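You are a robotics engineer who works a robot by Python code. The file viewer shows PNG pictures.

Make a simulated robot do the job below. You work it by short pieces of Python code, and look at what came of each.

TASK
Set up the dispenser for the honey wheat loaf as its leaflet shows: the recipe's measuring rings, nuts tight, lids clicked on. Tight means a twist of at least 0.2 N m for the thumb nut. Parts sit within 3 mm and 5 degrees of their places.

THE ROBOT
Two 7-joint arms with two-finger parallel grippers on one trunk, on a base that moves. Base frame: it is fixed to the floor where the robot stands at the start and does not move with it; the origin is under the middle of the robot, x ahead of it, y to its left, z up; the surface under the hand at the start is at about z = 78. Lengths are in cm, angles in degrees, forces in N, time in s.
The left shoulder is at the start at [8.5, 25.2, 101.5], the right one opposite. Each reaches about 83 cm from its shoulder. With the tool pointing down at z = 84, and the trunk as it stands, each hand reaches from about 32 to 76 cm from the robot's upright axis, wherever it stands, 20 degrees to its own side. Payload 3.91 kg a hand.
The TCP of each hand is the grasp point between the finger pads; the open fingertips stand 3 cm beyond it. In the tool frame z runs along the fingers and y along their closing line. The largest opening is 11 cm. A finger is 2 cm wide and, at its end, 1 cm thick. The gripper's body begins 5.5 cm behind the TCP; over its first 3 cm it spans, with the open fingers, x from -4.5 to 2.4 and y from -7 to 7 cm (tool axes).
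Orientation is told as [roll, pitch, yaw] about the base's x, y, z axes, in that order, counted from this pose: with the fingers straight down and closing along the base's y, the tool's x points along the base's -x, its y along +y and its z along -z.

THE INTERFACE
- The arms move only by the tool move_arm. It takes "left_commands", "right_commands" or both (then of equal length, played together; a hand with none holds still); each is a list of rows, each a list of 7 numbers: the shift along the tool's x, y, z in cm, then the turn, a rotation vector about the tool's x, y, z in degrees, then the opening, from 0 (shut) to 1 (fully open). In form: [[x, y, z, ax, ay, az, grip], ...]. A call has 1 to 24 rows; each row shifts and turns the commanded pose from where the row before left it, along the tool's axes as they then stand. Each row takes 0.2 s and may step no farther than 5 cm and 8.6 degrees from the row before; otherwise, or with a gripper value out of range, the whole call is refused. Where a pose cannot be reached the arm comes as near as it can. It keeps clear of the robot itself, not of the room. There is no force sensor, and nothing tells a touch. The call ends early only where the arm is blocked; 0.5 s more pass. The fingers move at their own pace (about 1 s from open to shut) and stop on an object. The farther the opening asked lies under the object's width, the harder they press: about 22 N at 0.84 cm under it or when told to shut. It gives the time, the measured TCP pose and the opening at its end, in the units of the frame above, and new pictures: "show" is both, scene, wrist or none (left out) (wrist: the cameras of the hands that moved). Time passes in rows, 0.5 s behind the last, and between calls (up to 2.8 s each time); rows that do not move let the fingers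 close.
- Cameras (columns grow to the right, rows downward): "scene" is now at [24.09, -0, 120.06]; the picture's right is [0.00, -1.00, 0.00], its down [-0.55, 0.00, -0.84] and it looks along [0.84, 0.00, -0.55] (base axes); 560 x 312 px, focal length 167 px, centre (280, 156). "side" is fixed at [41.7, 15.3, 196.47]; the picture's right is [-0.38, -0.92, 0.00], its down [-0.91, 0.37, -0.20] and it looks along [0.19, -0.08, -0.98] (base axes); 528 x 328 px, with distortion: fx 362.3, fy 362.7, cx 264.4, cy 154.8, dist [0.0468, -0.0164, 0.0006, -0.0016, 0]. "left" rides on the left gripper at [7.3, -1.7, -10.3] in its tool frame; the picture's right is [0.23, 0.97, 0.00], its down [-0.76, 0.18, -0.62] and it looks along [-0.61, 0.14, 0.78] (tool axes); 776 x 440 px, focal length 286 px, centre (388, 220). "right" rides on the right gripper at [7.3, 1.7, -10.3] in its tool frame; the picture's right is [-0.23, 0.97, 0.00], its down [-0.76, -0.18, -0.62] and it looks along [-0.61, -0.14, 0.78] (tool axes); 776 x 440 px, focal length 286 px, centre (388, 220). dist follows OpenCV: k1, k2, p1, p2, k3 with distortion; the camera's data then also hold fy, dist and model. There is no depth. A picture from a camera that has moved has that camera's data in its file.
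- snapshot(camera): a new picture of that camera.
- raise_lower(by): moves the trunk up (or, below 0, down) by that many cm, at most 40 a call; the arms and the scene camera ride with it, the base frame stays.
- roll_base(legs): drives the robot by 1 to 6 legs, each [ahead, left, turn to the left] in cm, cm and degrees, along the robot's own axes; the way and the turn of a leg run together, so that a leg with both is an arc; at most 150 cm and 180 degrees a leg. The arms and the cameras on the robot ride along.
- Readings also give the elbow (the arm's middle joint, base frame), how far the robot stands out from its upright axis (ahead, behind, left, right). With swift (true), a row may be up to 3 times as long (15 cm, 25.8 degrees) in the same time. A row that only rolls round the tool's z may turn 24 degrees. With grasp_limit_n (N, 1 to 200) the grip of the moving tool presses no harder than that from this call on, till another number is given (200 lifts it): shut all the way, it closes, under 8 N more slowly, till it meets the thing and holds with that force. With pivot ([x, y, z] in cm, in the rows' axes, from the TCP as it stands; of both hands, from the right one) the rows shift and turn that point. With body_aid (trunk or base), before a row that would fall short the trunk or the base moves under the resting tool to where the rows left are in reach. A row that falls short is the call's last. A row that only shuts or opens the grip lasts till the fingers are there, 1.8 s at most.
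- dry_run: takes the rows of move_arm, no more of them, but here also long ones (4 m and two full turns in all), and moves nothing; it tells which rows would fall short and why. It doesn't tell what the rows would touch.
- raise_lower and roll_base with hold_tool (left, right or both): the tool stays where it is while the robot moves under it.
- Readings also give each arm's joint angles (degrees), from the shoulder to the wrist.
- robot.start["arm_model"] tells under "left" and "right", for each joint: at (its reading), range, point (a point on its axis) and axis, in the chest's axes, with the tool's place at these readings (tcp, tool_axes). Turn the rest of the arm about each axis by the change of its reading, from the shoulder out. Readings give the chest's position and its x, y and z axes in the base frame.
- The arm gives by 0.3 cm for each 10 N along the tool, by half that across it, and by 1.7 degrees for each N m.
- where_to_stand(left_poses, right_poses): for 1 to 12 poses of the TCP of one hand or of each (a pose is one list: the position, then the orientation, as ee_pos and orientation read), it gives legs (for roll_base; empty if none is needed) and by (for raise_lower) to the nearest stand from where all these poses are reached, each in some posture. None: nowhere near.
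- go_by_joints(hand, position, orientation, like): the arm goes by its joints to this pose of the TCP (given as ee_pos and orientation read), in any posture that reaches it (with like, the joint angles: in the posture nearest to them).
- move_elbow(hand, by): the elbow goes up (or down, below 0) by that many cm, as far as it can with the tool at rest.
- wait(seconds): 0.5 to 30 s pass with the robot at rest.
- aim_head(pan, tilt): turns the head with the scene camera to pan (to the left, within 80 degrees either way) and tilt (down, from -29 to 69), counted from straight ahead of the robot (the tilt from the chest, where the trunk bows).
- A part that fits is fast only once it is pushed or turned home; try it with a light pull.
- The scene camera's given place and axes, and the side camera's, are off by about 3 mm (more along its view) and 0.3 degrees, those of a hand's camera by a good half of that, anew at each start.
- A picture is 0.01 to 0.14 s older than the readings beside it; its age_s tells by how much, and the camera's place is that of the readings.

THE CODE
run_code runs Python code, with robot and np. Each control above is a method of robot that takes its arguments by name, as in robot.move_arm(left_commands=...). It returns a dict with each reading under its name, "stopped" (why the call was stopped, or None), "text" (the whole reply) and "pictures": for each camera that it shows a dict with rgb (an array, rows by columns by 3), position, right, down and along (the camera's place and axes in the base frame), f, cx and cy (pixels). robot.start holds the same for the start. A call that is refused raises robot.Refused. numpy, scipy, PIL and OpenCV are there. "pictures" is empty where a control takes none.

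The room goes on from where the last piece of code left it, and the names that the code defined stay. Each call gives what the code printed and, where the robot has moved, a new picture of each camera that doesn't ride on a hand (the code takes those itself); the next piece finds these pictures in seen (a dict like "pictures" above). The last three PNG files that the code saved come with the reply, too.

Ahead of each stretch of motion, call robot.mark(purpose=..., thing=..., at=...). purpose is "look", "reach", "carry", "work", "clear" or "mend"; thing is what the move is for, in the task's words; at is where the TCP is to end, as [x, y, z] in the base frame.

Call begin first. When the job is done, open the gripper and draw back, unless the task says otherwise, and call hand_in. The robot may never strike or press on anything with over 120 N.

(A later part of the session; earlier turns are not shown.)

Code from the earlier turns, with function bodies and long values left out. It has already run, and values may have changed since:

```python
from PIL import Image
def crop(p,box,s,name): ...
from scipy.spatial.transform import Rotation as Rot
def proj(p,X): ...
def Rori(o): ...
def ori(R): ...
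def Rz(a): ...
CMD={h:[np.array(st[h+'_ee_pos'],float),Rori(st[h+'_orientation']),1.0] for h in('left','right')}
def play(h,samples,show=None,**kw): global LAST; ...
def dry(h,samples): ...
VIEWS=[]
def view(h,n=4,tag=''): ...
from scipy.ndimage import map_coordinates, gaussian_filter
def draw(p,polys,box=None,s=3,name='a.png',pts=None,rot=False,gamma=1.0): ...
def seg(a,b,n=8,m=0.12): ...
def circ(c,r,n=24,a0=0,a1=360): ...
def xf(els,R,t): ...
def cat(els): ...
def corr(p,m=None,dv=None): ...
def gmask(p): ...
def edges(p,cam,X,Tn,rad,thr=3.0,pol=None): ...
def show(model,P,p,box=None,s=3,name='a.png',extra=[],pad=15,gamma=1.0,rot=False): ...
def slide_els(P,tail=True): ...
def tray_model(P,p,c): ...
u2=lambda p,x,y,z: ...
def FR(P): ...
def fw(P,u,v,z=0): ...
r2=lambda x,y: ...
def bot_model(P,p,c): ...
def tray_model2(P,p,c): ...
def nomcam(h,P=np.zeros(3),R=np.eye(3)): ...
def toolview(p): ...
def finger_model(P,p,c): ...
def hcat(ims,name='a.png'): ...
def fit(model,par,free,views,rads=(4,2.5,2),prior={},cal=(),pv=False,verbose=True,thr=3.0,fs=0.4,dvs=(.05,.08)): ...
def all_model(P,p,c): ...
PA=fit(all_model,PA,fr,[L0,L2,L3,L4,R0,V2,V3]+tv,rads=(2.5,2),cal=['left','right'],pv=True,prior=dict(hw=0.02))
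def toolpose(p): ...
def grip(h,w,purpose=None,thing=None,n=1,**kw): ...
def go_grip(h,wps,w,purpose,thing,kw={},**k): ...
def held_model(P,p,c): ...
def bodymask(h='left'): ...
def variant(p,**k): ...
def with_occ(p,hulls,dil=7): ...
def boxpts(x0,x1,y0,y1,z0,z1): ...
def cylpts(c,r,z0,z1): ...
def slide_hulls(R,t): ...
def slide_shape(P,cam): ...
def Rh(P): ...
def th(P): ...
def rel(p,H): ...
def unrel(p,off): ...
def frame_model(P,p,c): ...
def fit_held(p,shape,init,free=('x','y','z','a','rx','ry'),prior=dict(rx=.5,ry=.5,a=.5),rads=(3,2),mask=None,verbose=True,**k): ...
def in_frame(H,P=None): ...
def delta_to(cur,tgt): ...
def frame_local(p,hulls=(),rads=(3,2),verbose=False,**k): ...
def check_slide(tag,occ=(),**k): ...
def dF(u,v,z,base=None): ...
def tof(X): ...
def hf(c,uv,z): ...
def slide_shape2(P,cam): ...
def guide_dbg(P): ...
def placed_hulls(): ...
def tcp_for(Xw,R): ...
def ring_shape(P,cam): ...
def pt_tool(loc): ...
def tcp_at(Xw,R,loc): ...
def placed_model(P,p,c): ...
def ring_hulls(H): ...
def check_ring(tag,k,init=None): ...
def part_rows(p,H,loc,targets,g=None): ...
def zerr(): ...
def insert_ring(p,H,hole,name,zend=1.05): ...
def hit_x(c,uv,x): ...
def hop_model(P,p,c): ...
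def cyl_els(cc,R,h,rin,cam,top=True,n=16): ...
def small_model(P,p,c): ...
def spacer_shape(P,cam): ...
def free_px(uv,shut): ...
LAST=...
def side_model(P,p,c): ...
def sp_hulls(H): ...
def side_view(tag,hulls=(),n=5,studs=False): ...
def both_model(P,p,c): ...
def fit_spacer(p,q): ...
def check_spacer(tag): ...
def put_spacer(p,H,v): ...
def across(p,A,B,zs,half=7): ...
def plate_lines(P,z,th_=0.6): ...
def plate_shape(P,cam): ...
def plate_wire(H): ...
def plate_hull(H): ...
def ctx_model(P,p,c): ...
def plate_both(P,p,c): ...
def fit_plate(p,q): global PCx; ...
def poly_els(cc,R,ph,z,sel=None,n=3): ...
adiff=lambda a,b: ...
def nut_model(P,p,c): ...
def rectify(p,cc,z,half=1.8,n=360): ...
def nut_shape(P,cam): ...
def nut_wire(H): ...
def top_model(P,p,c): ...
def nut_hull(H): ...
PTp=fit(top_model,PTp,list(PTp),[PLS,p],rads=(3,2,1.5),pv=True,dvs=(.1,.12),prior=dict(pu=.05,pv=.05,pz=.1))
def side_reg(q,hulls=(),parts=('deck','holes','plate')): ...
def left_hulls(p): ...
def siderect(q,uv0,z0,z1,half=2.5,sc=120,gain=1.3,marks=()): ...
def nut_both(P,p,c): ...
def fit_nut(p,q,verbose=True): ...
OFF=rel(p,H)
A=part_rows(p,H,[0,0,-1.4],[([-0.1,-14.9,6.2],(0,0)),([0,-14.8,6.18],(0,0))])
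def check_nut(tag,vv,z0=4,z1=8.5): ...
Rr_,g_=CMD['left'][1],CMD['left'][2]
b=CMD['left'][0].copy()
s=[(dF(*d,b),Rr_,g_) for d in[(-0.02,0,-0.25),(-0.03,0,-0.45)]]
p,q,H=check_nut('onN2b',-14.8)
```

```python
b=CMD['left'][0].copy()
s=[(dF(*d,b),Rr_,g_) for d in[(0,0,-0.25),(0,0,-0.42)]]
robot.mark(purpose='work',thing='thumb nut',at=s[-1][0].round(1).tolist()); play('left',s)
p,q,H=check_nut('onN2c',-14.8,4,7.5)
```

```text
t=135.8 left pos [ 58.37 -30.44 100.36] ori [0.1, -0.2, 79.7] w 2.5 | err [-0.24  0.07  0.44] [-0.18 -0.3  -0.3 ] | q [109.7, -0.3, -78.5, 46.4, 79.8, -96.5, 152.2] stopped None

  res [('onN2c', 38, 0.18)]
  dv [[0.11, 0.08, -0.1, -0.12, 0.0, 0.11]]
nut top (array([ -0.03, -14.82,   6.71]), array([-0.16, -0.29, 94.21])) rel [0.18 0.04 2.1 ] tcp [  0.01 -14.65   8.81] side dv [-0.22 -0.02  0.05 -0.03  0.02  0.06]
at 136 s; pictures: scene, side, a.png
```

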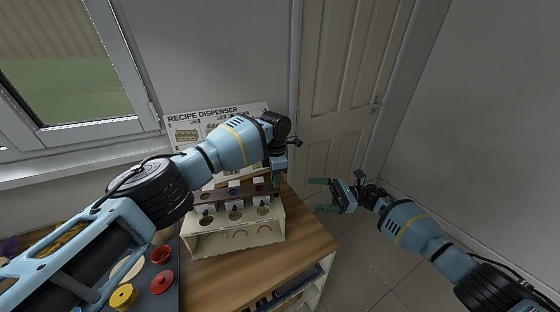

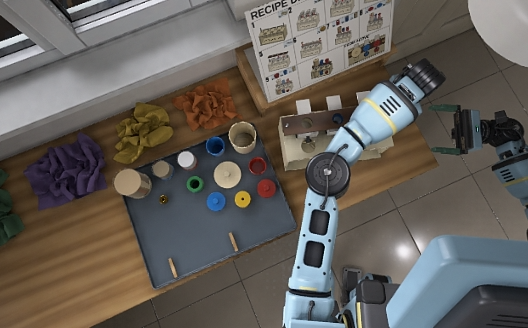

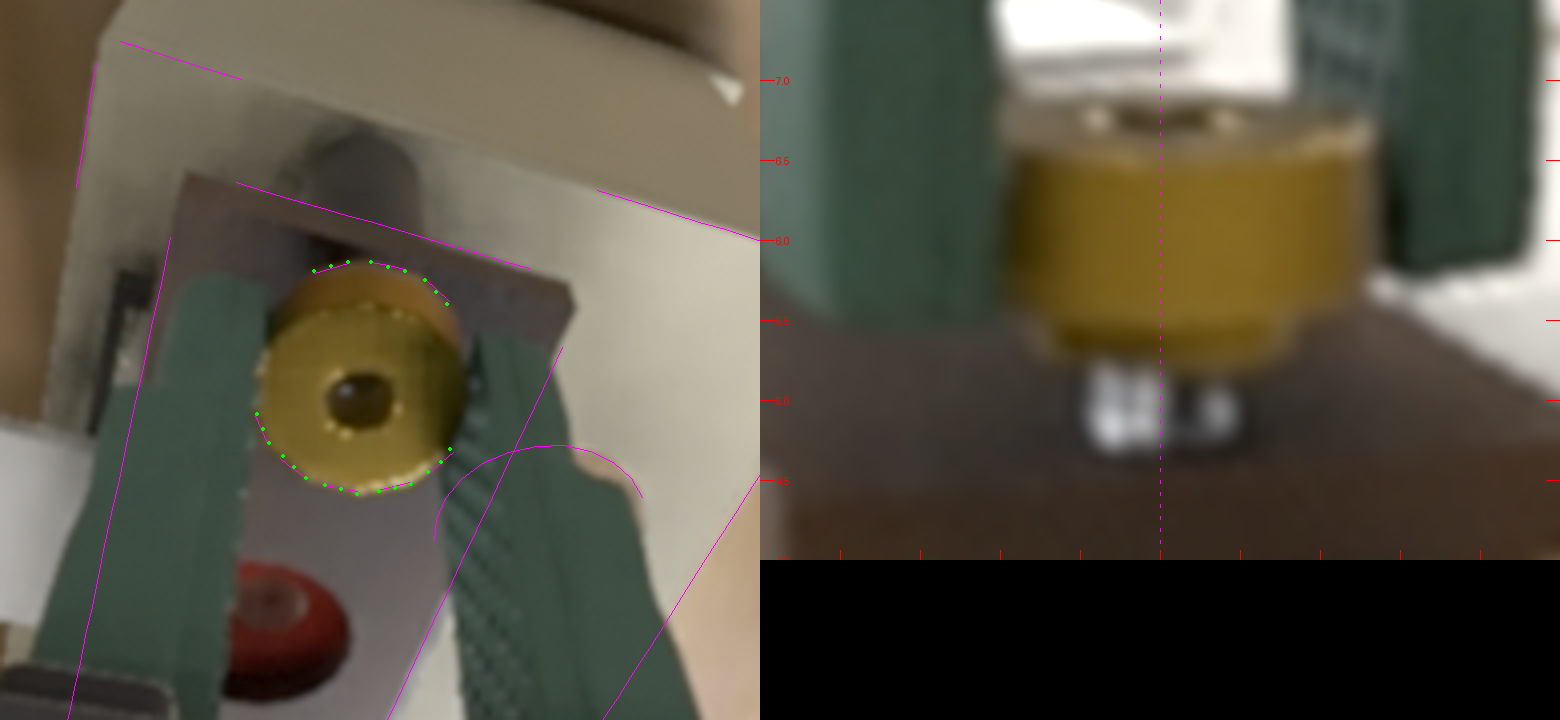

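```python
def turn_samples(deg,dz,off,step=20,g=None,shift=(0,0)):
    P0,R0_,g0=CMD['left']; ax=P0+R0_@np.array([off[0],off[1],0]); n=int(np.ceil(abs(deg)/step+0.8)); w=np.ones(n)
    if n>=3: w[0]=0.6; w[-1]=0.6
    f=np.cumsum(w)/w.sum(); out=[]
    for x in f:
        R=R0_@Rz(deg*x); out.append((ax+np.array([shift[0],shift[1],dz])*x-R@np.array([off[0],off[1],0]),R,g0 if g is None else g))
    return out
NO=np.array([0.15,0.02])
robot.mark(purpose='work',thing='thumb nut',at=CMD['left'][0].round(1).tolist())
try: play('left',turn_samples(120,0.0,NO))
except robot.Refused as e: print('refused',e)
p,q,H=check_nut('turn1',-14.8,4,7.5)
```

```text
t=137.7 left pos [ 58.48 -30.85 100.23] ori [0.1, 0.1, -40.1] w 2.5 | err [-0.18 -0.09  0.31] [-0.25 -0.36 -0.1 ] | q [111.9, -1.0, -82.8, 44.6, 84.2, -94.6, 31.9] stopped None

  res [('turn1', 66, 0.21)]
  dv [[0.01, -0.03, -0.05, 0.01, -0.02, 0.05]]
nut top (array([  0.07, -14.84,   6.56]), array([ -0.11,   0.37, -25.61])) rel [0.16 0.02 2.1 ] tcp [  0.21 -14.93   8.66] side dv [-0.22 -0.    0.06  0.    0.02  0.07]
at 138 s; pictures: scene, side, a.png
```

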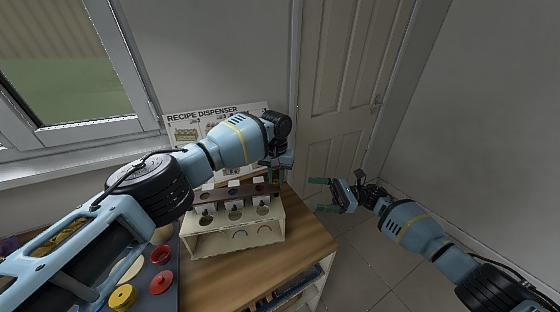

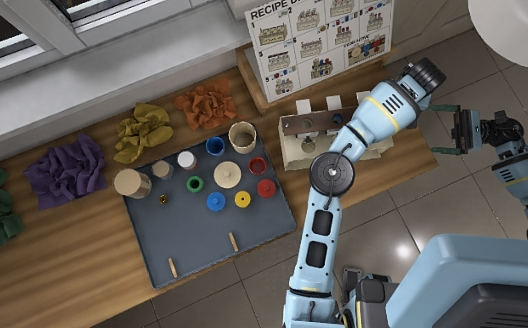

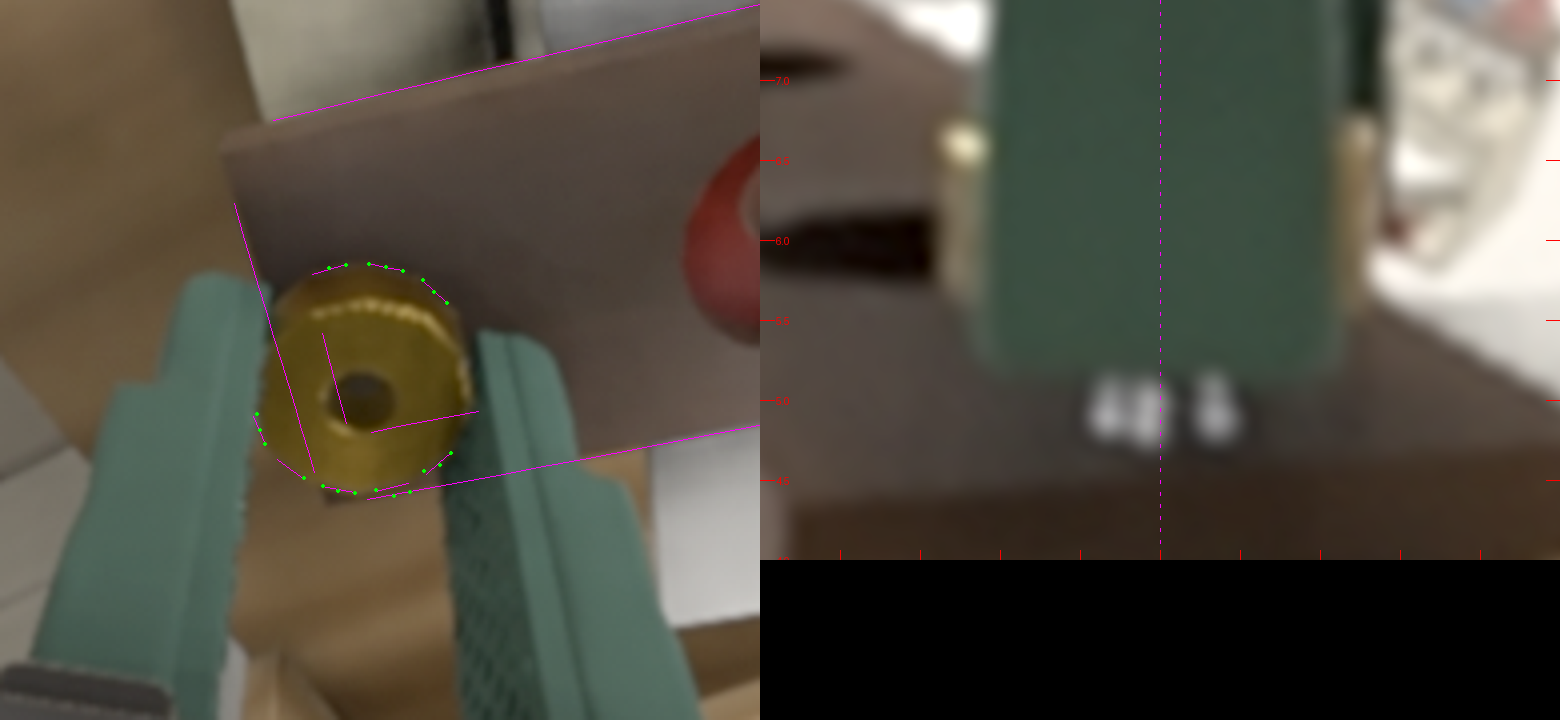

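```python
s=turn_samples(195,-0.08,NO,step=22); r=dry('left',s); assert 'every row' in r['text']
robot.mark(purpose='work',thing='thumb nut',at=s[-1][0].round(1).tolist()); play('left',s)
p,q,H=check_nut('turn2',-14.8,4,7.5)
```

```text
10 rows; every row is in reach
t=140.0 left pos [ 58.25 -30.4  100.22] ori [0.0, -0.6, 125.1] w 2.5 | err [-0.24  0.12  0.38] [ 0.1  -0.02  0.1 ] | q [111.8, -0.2, -83.7, 46.3, 85.1, -94.3, -162.0] stopped None

  res [('turn2', 51, 0.16)]
  dv [[0.1, 0.04, 0.05, -0.01, -0.0, 0.02]]
nut top (array([ -0.04, -14.76,   6.55]), array([ -0.3 ,  -0.32, 139.72])) rel [ 0.15 -0.03  2.1 ] tcp [ -0.16 -14.7    8.65] side dv [-0.22 -0.01  0.07 -0.02  0.02  0.05]
at 140 s; pictures: scene, side, a.png
```

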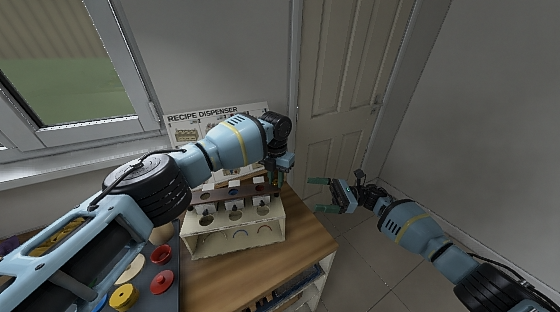

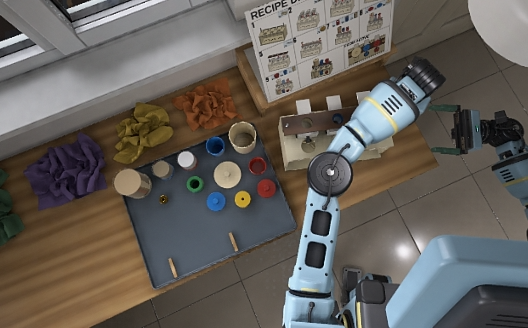

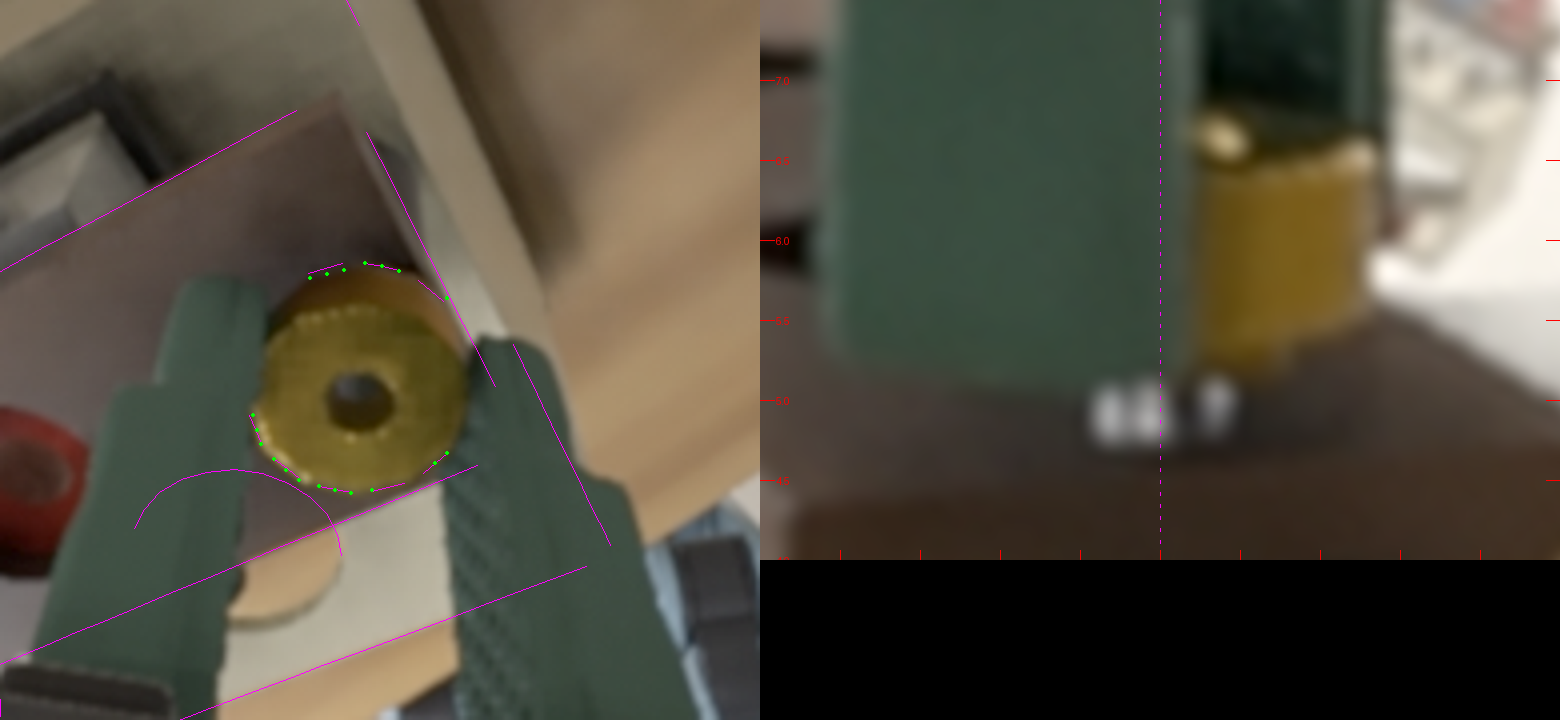

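```python
VW={v['tag']:v for v in VIEWS}
def yellow_prof(q,vv,x0,x1,z0=4.6,z1=7.2):
    c=corr(q); P0=fw(PA,0,vv); d=P0-c['position']; n=np.cross(d,[0,0,1]); n/=np.linalg.norm(n)
    xs=np.linspace(x0,x1,7); zs=np.arange(z0,z1,0.01)
    X=P0+xs[None,:,None]*n+zs[:,None,None]*np.array([0,0,1.]); uv=proj(c,X.reshape(-1,3))-0.5
    im=np.stack([map_coordinates(q['rgb'][...,k].astype(float),[uv[:,1],uv[:,0]],order=3) for k in range(3)],-1).reshape(len(zs),len(xs),3).mean(1)
    return zs,im
def nut_edge(q,vv,x0=0.9,x1=1.15):
    zs,im=yellow_prof(q,vv,x0,x1); y=im[:,1]-im[:,2]; g=np.gradient(gaussian_filter(y,4)); m=(zs>4.8)&(zs<5.95); k=np.argmax(np.where(m,g,-9)); sl=slice(k-15,k+16); w=np.clip(g[sl]-0.4*g[k],0,None)
    return round(float((zs[sl]*w).sum()/w.sum()),3)
for t_ in('onN2bR','onN2cR','turn1R','turn2R'): print(t_,nut_edge(VW[t_],-14.8),nut_edge(VW[t_],-14.8,1.12,1.25),nut_edge(VW[t_],-14.8,0.35,0.6))
hcat([siderect(VW[t_],(0,-14.8),4.3,7.2,half=1.7,sc=160,gain=1.6) for t_ in('onN2cR','turn1R','turn2R')])
```

```text
onN2bR 5.554 5.602 5.23
onN2cR 5.569 5.62 5.201
turn1R 5.243 5.531 5.096
turn2R 5.43 5.473 5.183
at 140 s; pictures: a.png
```

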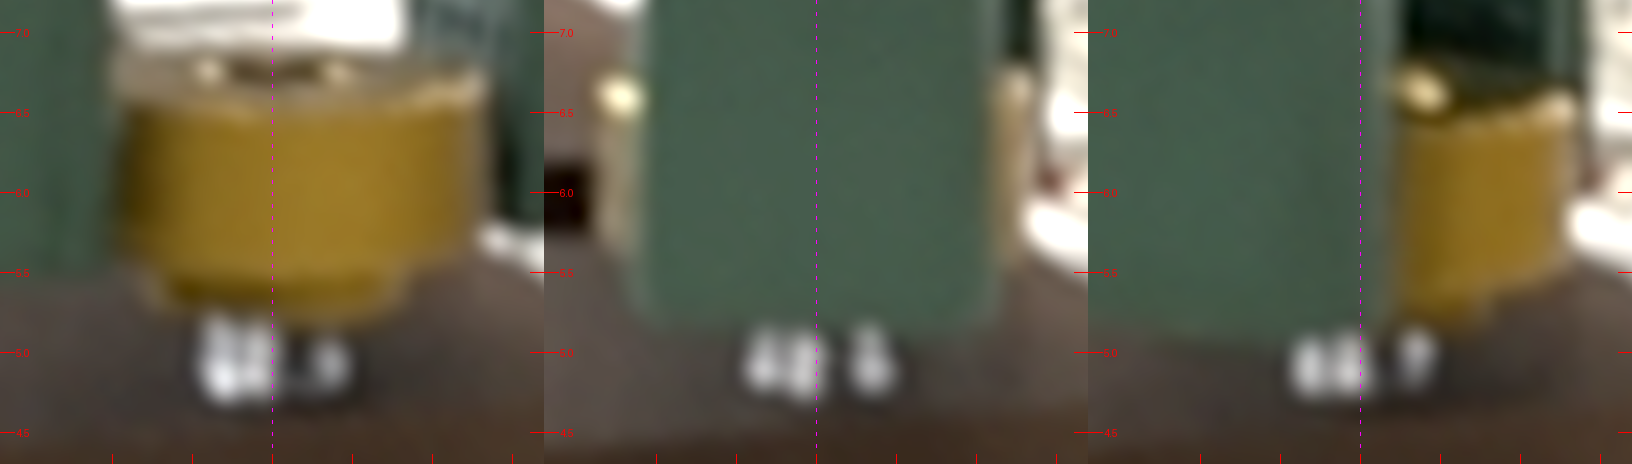

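```python
def regrip_stroke(back,fwd,rise,feed,off=np.zeros(2),centre=None,thing='thumb nut',step=23.5):
    P0,R0_,g0=CMD['left']; ax=P0+R0_@np.array([off[0],off[1],0]) if centre is None else np.array([centre[0],centre[1],P0[2]])
    s=[(P0,R0_,3.4/11)]; n=int(np.ceil(back/step+0.4)); w=np.ones(n); w[-1]=0.6; f=np.cumsum(w)/w.sum()
    for x in f:
        k=min(1,x*4); s.append((P0+(ax-P0)*k+np.array([0,0,rise*k]),R0_@Rz(-back*x),3.4/11))
    s+=[s[-1],(s[-1][0],s[-1][1],1.4/11)]
    robot.mark(purpose='work',thing=thing,at=s[-1][0].round(1).tolist()); play('left',s)
    if fwd: play('left',turn_samples(fwd,-feed,np.zeros(2),step=step))
regrip_stroke(330,330,0.36,0.2,NO)
q=side_reg(view('right',6,'turn3R'),left_hulls(VW['turn2'])+nut_hull(H)); p=view('left',4,'turn3')
print(nut_edge(q,-14.8),nut_edge(q,-14.8,1.12,1.25),q['dv'])
hcat([draw(p,[],(300,80,490,260),2.6,None,gamma=0.7),siderect(q,(0,-14.8),4.3,7.2,half=1.7,sc=160,gain=1.6)])
```

```text
t=144.3 left pos [ 58.46 -30.55 100.06] ori [0.5, -0.4, 94.9] w 2.56 | err [-0.1   0.1  -0.14] [-0.04  0.16 -0.1 ] | q [110.0, -0.8, -79.3, 45.4, 80.9, -96.1, 167.1] stopped None
t=147.7 left pos [ 58.34 -30.62 100.06] ori [-0.1, -0.6, 124.5] w 2.52 | err [-0.22  0.03  0.06] [ 0.16 -0.11 -0.5 ] | q [111.4, -0.7, -83.9, 45.3, 84.9, -94.1, -163.1] stopped None
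5.303 5.34 [-0.21 -0.02  0.06 -0.02  0.01  0.07]
at 148 s; pictures: scene, side, a.png
```

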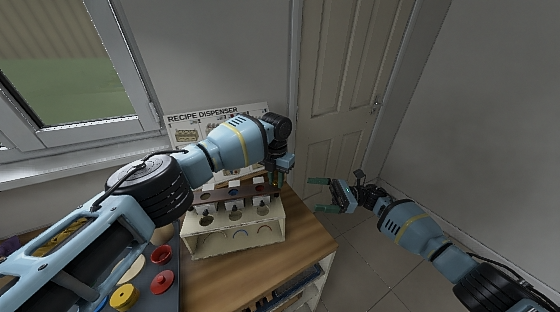

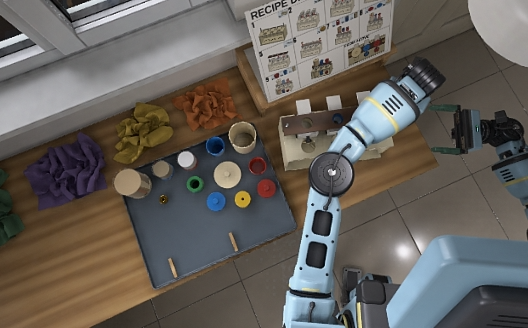

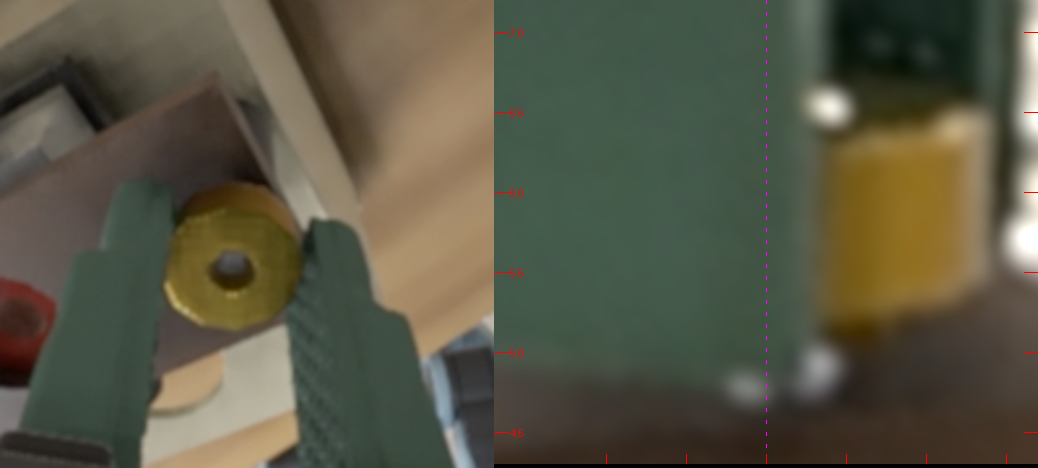

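```python
regrip_stroke(330,330,0.15,0.17)
q=side_reg(view('right',6,'turn4R'),left_hulls(VW['turn2'])+nut_hull(H)); p=view('left',4,'turn4')
print(nut_edge(q,-14.8),nut_edge(q,-14.8,1.12,1.25),q['dv'])
hcat([draw(p,[],(300,80,490,260),2.6,None,gamma=0.7),siderect(q,(0,-14.8),4.3,7.2,half=1.7,sc=160,gain=1.6)])
```

```text
t=152.5 left pos [ 58.29 -30.58 100.03] ori [0.4, -0.4, 94.9] w 2.53 | err [-0.27  0.07 -0.12] [-0.03  0.06 -0.1 ] | q [110.1, -0.7, -79.8, 45.5, 81.3, -95.9, 167.2] stopped None
t=156.0 left pos [ 58.3  -30.54  99.98] ori [-0.2, -0.4, 124.4] w 2.5 | err [-0.26  0.11 -0.  ] [ 0.05 -0.3  -0.6 ] | q [111.4, -0.6, -84.0, 45.7, 85.0, -94.0, -163.1] stopped None
5.185 5.205 [-0.21 -0.02  0.07 -0.02  0.01  0.07]
at 156 s; pictures: scene, side, a.png
```

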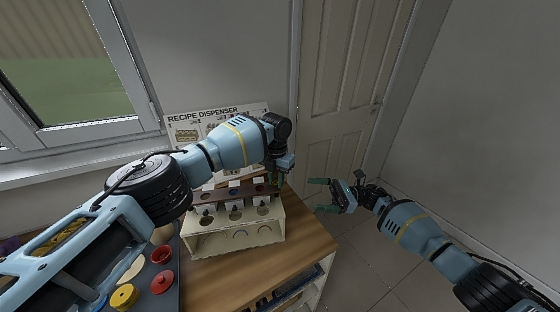

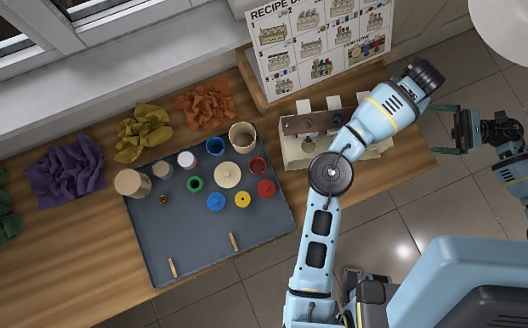

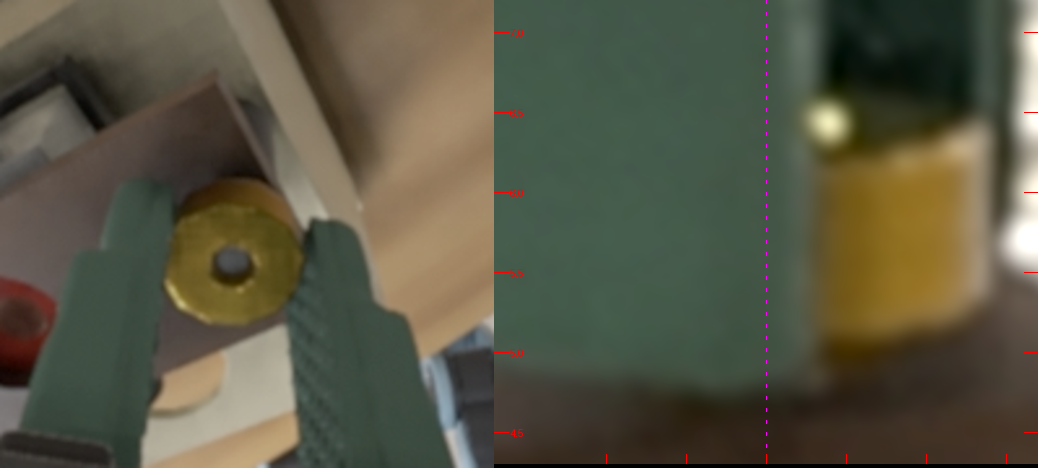

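```python
def yawerr(): return np.degrees(Rot.from_matrix(Rori(LAST['left_orientation'])@CMD['left'][1].T).as_rotvec())[2]
def nut_phase(p):
    """phase of the 12 flats relative to the fingers, from the top face's outline"""
    q=toolview(p); q['tool']=True; c=corr(q); best=[]
    return q
def turn_until(total,parts,feed,vv,w0=2.5):
    done=0
    for d in parts:
        play('left',turn_samples(d,-feed*d/total,np.zeros(2),step=23.5)); done+=d
        print('   turned',done,'yaw lag',round(yawerr(),2),'width',LAST['left_width'])
        if yawerr()>0.35 or LAST['left_width']>w0+0.09: break
    return done
regrip_stroke(330,0,0.1,0)
p0=view('left',4,'turn5a')
done=turn_until(330,[150,90,90],0.15,-14.8)
q=side_reg(view('right',6,'turn5R'),left_hulls(VIEWS[-2])+nut_hull(H)); p=view('left',4,'turn5')
print(nut_edge(q,-14.8),nut_edge(q,-14.8,1.12,1.25),q['dv'])
hcat([draw(p0,[],(330,120,450,230),5,None,gamma=0.7),draw(p,[],(330,120,450,230),5,None,gamma=0.7),siderect(q,(0,-14.8),4.3,7.2,half=1.7,sc=160,gain=1.6)])
```

```text
t=160.3 left pos [ 58.39 -30.64 100.09] ori [0.5, -0.6, 94.8] w 2.55 | err [-0.17  0.01  0.01] [ 0.16  0.18 -0.2 ] | q [110.0, -1.0, -79.3, 45.0, 80.8, -96.3, 166.7] stopped None
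t=162.5 left pos [ 58.32 -30.76  99.93] ori [0.0, 0.3, -55.8] w 2.49 | err [-0.24 -0.11 -0.08] [-0.15 -0.2  -0.8 ] | q [110.7, -0.7, -82.5, 45.3, 83.5, -94.3, 16.6] stopped None
   turned 150 yaw lag -0.8 width 2.49
t=164.0 left pos [ 58.36 -30.73  99.88] ori [-0.3, -0.2, -145.7] w 2.5 | err [-0.2  -0.08 -0.09] [-0.26 -0.03 -0.7 ] | q [111.3, -0.5, -82.9, 45.8, 84.2, -94.3, -73.0] stopped None
   turned 240 yaw lag -0.7 width 2.5
t=165.3 left pos [ 58.37 -30.61  99.96] ori [-0.2, -0.5, 124.7] w 2.5 | err [-0.19  0.04  0.03] [ 0.13 -0.25 -0.3 ] | q [111.7, -0.4, -84.7, 45.8, 85.7, -93.5, -162.6] stopped None
   turned 330 yaw lag -0.3 width 2.5
5.081 5.138 [-0.09 -0.    0.09  0.    0.02  0.1 ]
at 165 s; pictures: scene, side, a.png
```

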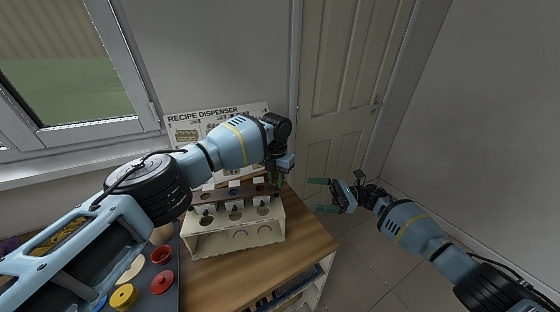

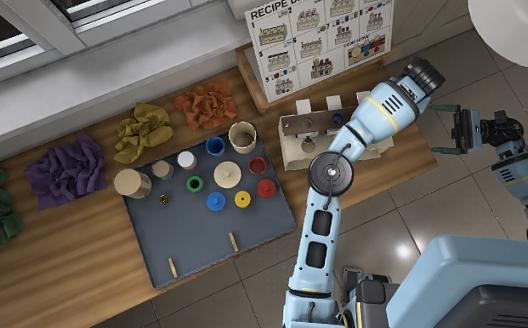

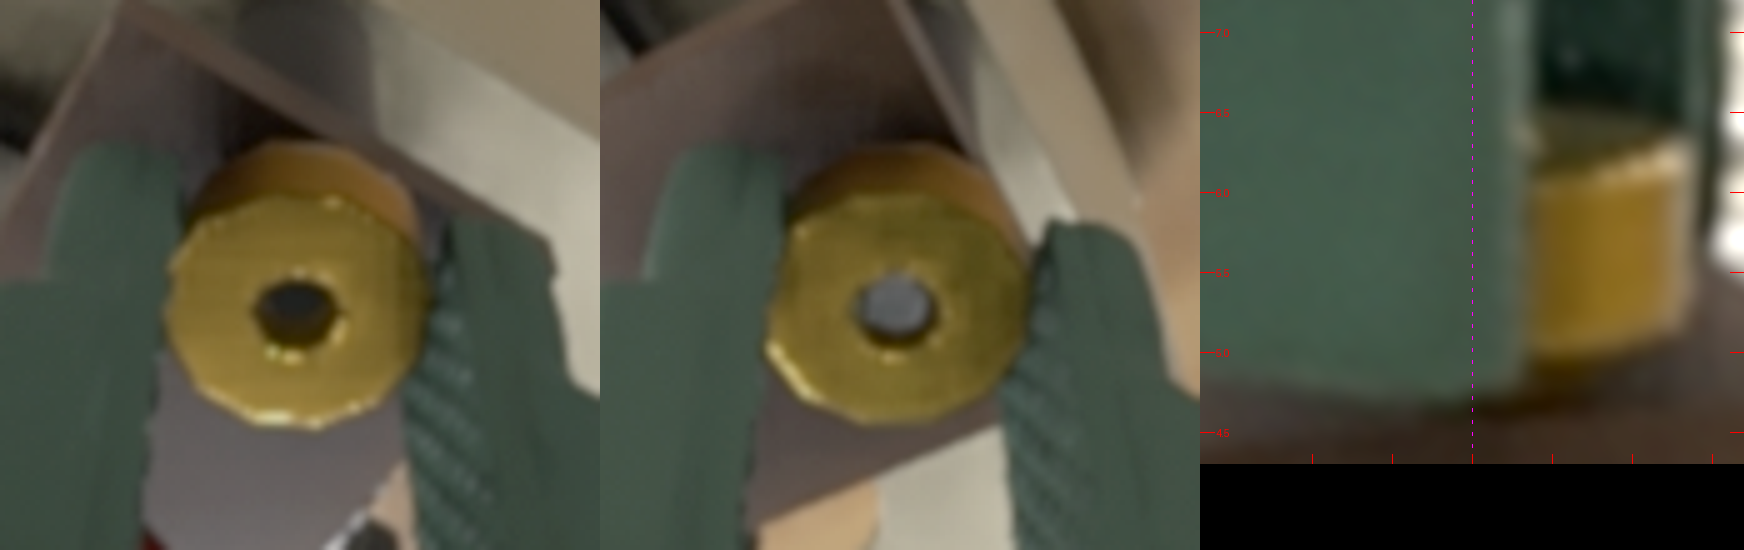

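```python
regrip_stroke(270,0,0.1,0)
p0=view('left',4,'turn6a')
done=turn_until(270,[75,45,45,45,45],0.06,-14.8)
q=side_reg(view('right',6,'turn6R'),left_hulls(VIEWS[-2])+nut_hull(H)); p=view('left',4,'turn6')
print(nut_edge(q,-14.8),nut_edge(q,-14.8,1.12,1.25),q['dv'])
hcat([draw(p0,[],(330,120,450,230),5,None,gamma=0.7),draw(p,[],(330,120,450,230),5,None,gamma=0.7),siderect(q,(0,-14.8),4.3,7.2,half=1.7,sc=160,gain=1.6)])
```

```text
t=169.1 left pos [ 58.48 -30.71  99.9 ] ori [0.6, 0.2, 34.9] w 2.59 | err [-0.08 -0.06 -0.13] [-0.02  0.14 -0.1 ] | q [110.9, -0.5, -81.4, 45.6, 82.8, -95.2, 107.3] stopped None
t=170.3 left pos [ 58.42 -30.76  99.85] ori [0.2, 0.4, -40.2] w 2.62 | err [-0.14 -0.11 -0.17] [ 0.02 -0.19 -0.2 ] | q [110.1, -1.0, -81.2, 44.9, 82.1, -94.9, 31.9] stopped None
   turned 75 yaw lag -0.2 width 2.62
5.108 5.127 [-0.08 -0.    0.16 -0.1   0.02  0.04]
at 170 s; pictures: scene, side, a.png
```

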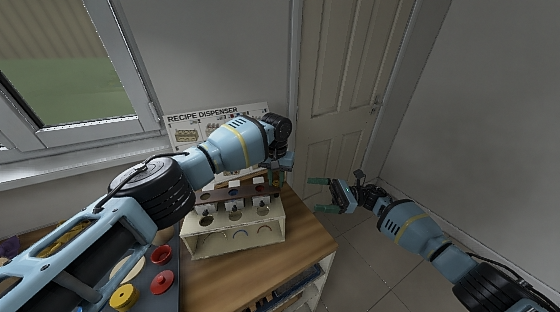

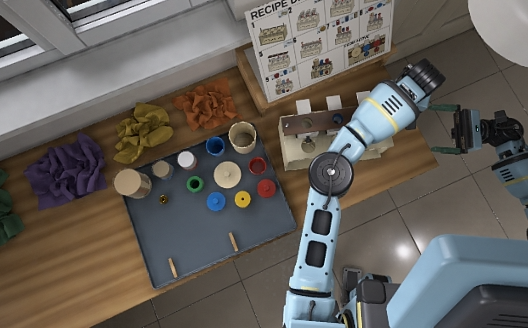

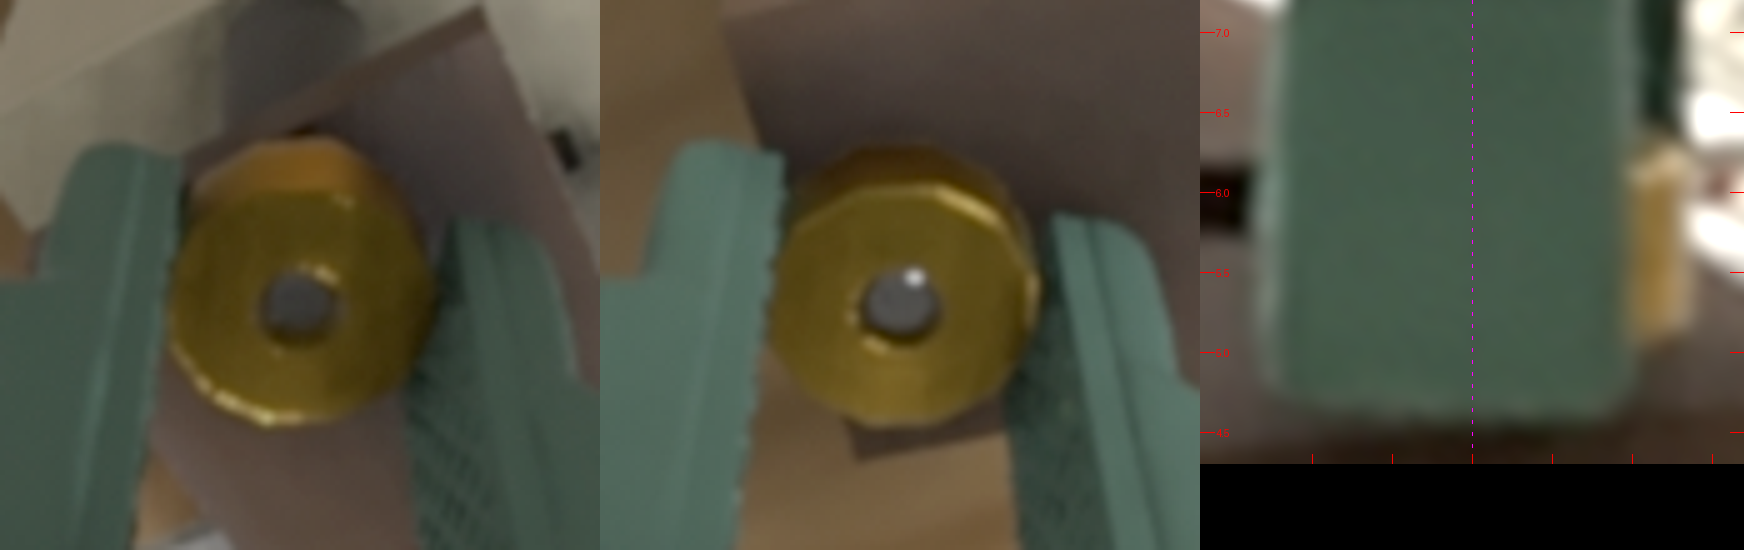

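```python
def nut_phase(p,zt=2.25,plot=False):
    q=toolview(p); c=corr(q); sm=gaussian_filter(p['rgb'].astype(float),(0.5,0.5,0)); ych=(sm[...,0]+sm[...,1])/2-sm[...,2]
    # centre along the ray through the stud hole
    def rad_profile(cx,cy):
        ang=np.radians(np.arange(0,360,2.0)); rr=np.arange(1.0,1.7,0.01); out=[]
        X=np.stack([cx+rr[None]*np.cos(ang[:,None]),cy+rr[None]*np.sin(ang[:,None]),np.full((len(ang),len(rr)),zt)],-1)
        uv=proj(c,X.reshape(-1,3))-0.5; Y=map_coordinates(ych,[uv[:,1],uv[:,0]],order=3).reshape(len(ang),len(rr))
        g=-np.gradient(gaussian_filter(Y,(0,2)),axis=1); w=np.clip(g-0.5*g.max(1,keepdims=True),0,None); return ang,(w*rr).sum(1)/w.sum(1)
    cx,cy=0.0,0.0
    for it in range(3):
        ang,r=rad_profile(cx,cy); m=np.abs(np.degrees(ang)-180)<72
        A=np.stack([np.cos(ang),np.sin(ang)],1)[m]; d=np.linalg.lstsq(A,r[m]-1.35,rcond=None)[0]; cx+=d[0]; cy+=d[1]
    ang,r=rad_profile(cx,cy); A=np.stack([np.ones_like(ang),np.cos(ang),np.sin(ang),np.cos(2*ang),np.sin(2*ang),np.cos(12*ang),np.sin(12*ang)],1)[m]
    k=np.linalg.lstsq(A,r[m],rcond=None)[0]; ph=np.degrees(np.arctan2(k[6],k[5]))/12%30   # vertex angle in tool frame
    yaw=ori(toolpose(p)[1])[2]
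    return round(ph,1),round(np.hypot(k[5],k[6]),3),round((yaw-ph)%30,1),round(cx,2),round(cy,2),round(yaw,2),round(ori(p['cmd'][1])[2],2)
VW={v['tag']:v for v in VIEWS}
print('tag, vertex angle in hand, amplitude, world phase, centre, yaw by camera, yaw cmd')
for t_ in('gripNutA','onN2c','turn1','turn2','turn3','turn4','turn5a','turn5','turn6a','turn6'): print(t_,nut_phase(VW[t_]),VW[t_]['width'])
```

```text
tag, vertex angle in hand, amplitude, world phase, centre, yaw by camera, yaw cmd
gripNutA (np.float64(18.1), np.float64(0.021), np.float64(26.6), np.float64(0.1), np.float64(0.04), np.float64(14.69), np.float64(15.0)) 2.5
onN2c (np.float64(19.9), np.float64(0.016), np.float64(29.8), np.float64(0.08), np.float64(0.06), np.float64(79.64), np.float64(80.0)) 2.5
turn1 (np.float64(16.6), np.float64(0.036), np.float64(3.2), np.float64(0.08), np.float64(-0.02), np.float64(-40.18), np.float64(-40.0)) 2.5
turn2 (np.float64(18.0), np.float64(0.014), np.float64(17.1), np.float64(0.06), np.float64(-0.02), np.float64(125.15), np.float64(125.0)) 2.5
turn3 (np.float64(12.6), np.float64(0.012), np.float64(22.0), np.float64(-0.17), np.float64(-0.01), np.float64(124.56), np.float64(125.0)) 2.52
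turn4 (np.float64(5.7), np.float64(0.014), np.float64(28.6), np.float64(-0.07), np.float64(-0.02), np.float64(124.33), np.float64(125.0)) 2.5
turn5a (np.float64(7.2), np.float64(0.016), np.float64(27.6), np.float64(-0.07), np.float64(0.03), np.float64(94.77), np.float64(95.0)) 2.55
turn5 (np.float64(28.6), np.float64(0.018), np.float64(6.1), np.float64(-0.06), np.float64(-0.02), np.float64(124.67), np.float64(125.0)) 2.5
turn6a (np.float64(28.0), np.float64(0.015), np.float64(6.9), np.float64(-0.06), np.float64(-0.0), np.float64(34.88), np.float64(35.0)) 2.59
turn6 (np.float64(21.5), np.float64(0.038), np.float64(28.3), np.float64(-0.06), np.float64(-0.01), np.float64(-40.24), np.float64(-40.0)) 2.62
at 170 s; pictures: none, as the robot has not moved
```

```python
import inspect
pA0=view('left',8,'tA0'); qA0=view('right',8,'tA0R')
print(LAST['text'])
hcat([crop(pA0,(280,60,520,290),4,'x.png')],'a.png')
crop(qA0,(0,0,776,440),1.5,'b.png')
print(nut_phase(pA0))
```

```text
clock: 170.3
left_ee_pos: [58.42, -30.76, 99.85]
left_orientation: [0.2, 0.4, -40.2]
left_width: 2.62
left_joint angles: [110.1, -1.0, -81.2, 44.9, 82.1, -94.9, 31.9]
left_elbow: [46.23, -2.35, 116.59]
right_ee_pos: [48.09, -41.6, 97.16]
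right_orientation: [179.6, 82.0, 65.5]
right_width: 11.0
right_joint angles: [70.7, 29.3, -50.2, 60.6, -28.5, 73.3, -97.8]
right_elbow: [10.18, -52.92, 99.01]
left joints allow a turn about the tool's z of: [200.0, -140.0]
trunk travel left (down, up): [-43.6, 7.8]
robot x, y, heading: [1.92, -4.93, -26.9]
stands out: [67.4, 28.0, 30.8, 47.3]
chest position: [5.2, -6.21, 118.53]
chest axes: [[0.8255, -0.4145, -0.383], [0.4488, 0.8936, 0.0003], [0.3422, -0.1722, 0.9237]]
head pan, tilt: [0.0, 33.1]
(np.float64(21.5), np.float64(0.037), np.float64(28.3), np.float64(-0.06), np.float64(-0.01), np.float64(-40.24), np.float64(-40.0))
at 170 s; pictures: x.png, a.png, b.png
```

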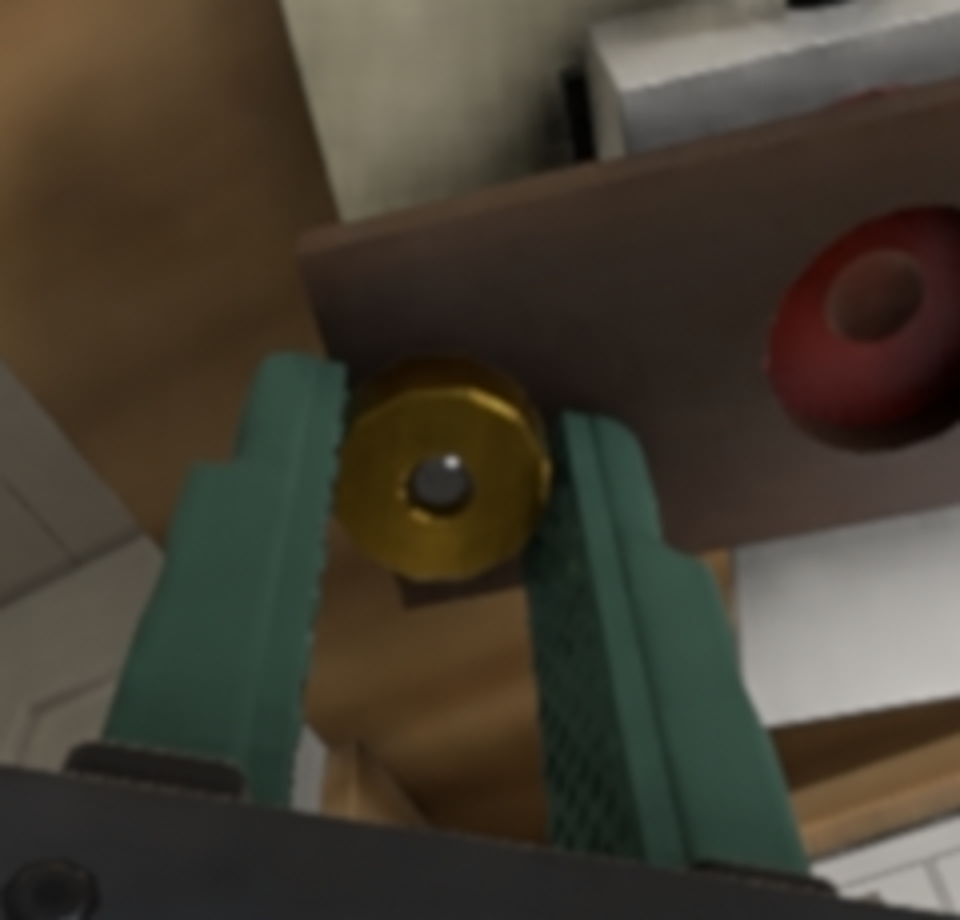

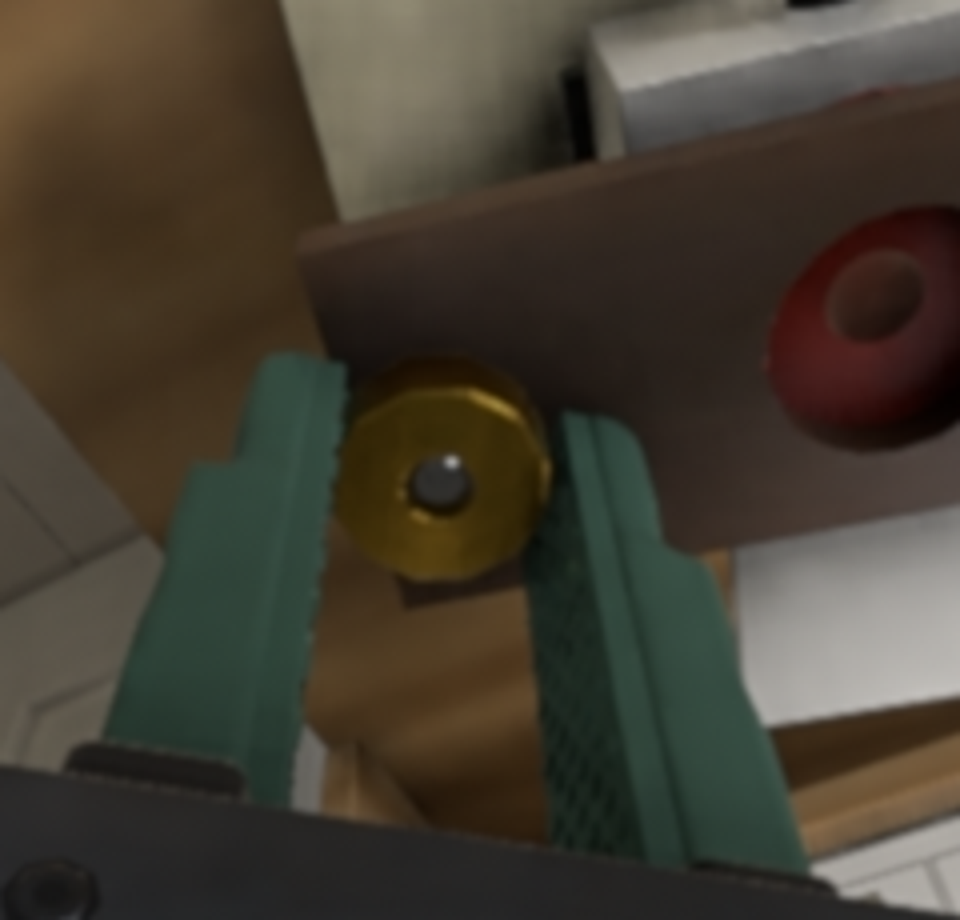

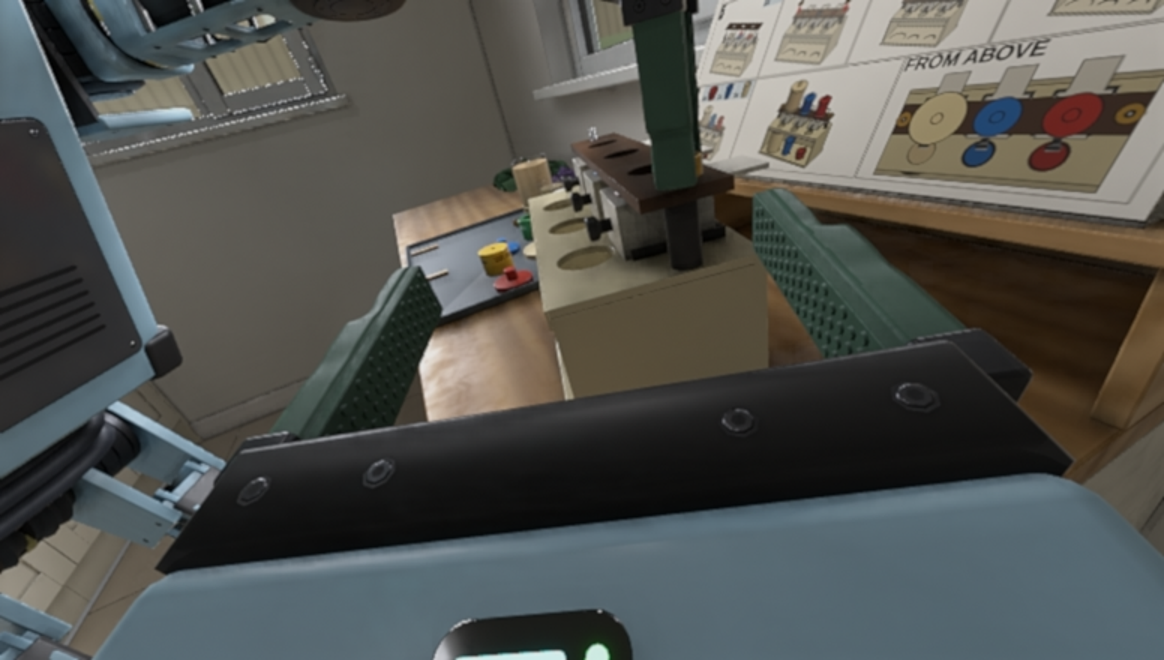

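```python
def nut_top_img(p,zt=2.25,half=1.9,sc=150,world=False):
    q=toolview(p); c=corr(q); n=int(2*half*sc); g=(np.arange(n)-n/2+0.5)/sc
    Y,X=np.meshgrid(g,g)  # rows: +x tool is down
    if world:
        a=np.radians(ori(toolpose(p)[1])[2]); X,Y=X*np.cos(a)-Y*np.sin(a),X*np.sin(a)+Y*np.cos(a)
    Pp=np.stack([X,Y,np.full_like(X,zt)],-1).reshape(-1,3); uv=proj(c,Pp)-0.5
    im=np.stack([map_coordinates(p['rgb'][...,k].astype(float),[uv[:,1],uv[:,0]],order=3) for k in range(3)],-1).reshape(n,n,3)
    im=255*(np.clip(im,0,255)/160)**0.8
    return Image.fromarray(np.clip(im,0,255).astype(np.uint8))
robot.mark(purpose='work',thing='thumb nut',at=CMD['left'][0].round(1).tolist())
play('left',turn_samples(15,0,np.zeros(2),step=23.5))
print(yawerr(),LAST['left_width'],LAST['left_joint angles'])
pA1=view('left',8,'tA1'); print(nut_phase(pA1))
hcat([nut_top_img(pA0),nut_top_img(pA1)],'a.png')
```

```text
t=171.2 left pos [ 58.4  -30.77  99.85] ori [0.0, 0.3, -55.1] w 2.62 | err [-0.16 -0.12 -0.17] [-0.15 -0.2  -0.1 ] | q [111.2, -0.6, -83.3, 45.4, 84.4, -94.0, 17.3] stopped None
-0.10020205101993206 2.62 [111.2, -0.6, -83.3, 45.4, 84.4, -94.0, 17.3]
(np.float64(22.0), np.float64(0.029), np.float64(12.9), np.float64(-0.05), np.float64(0.0), np.float64(-55.13), np.float64(-55.0))
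at 171 s; pictures: scene, side, a.png
```

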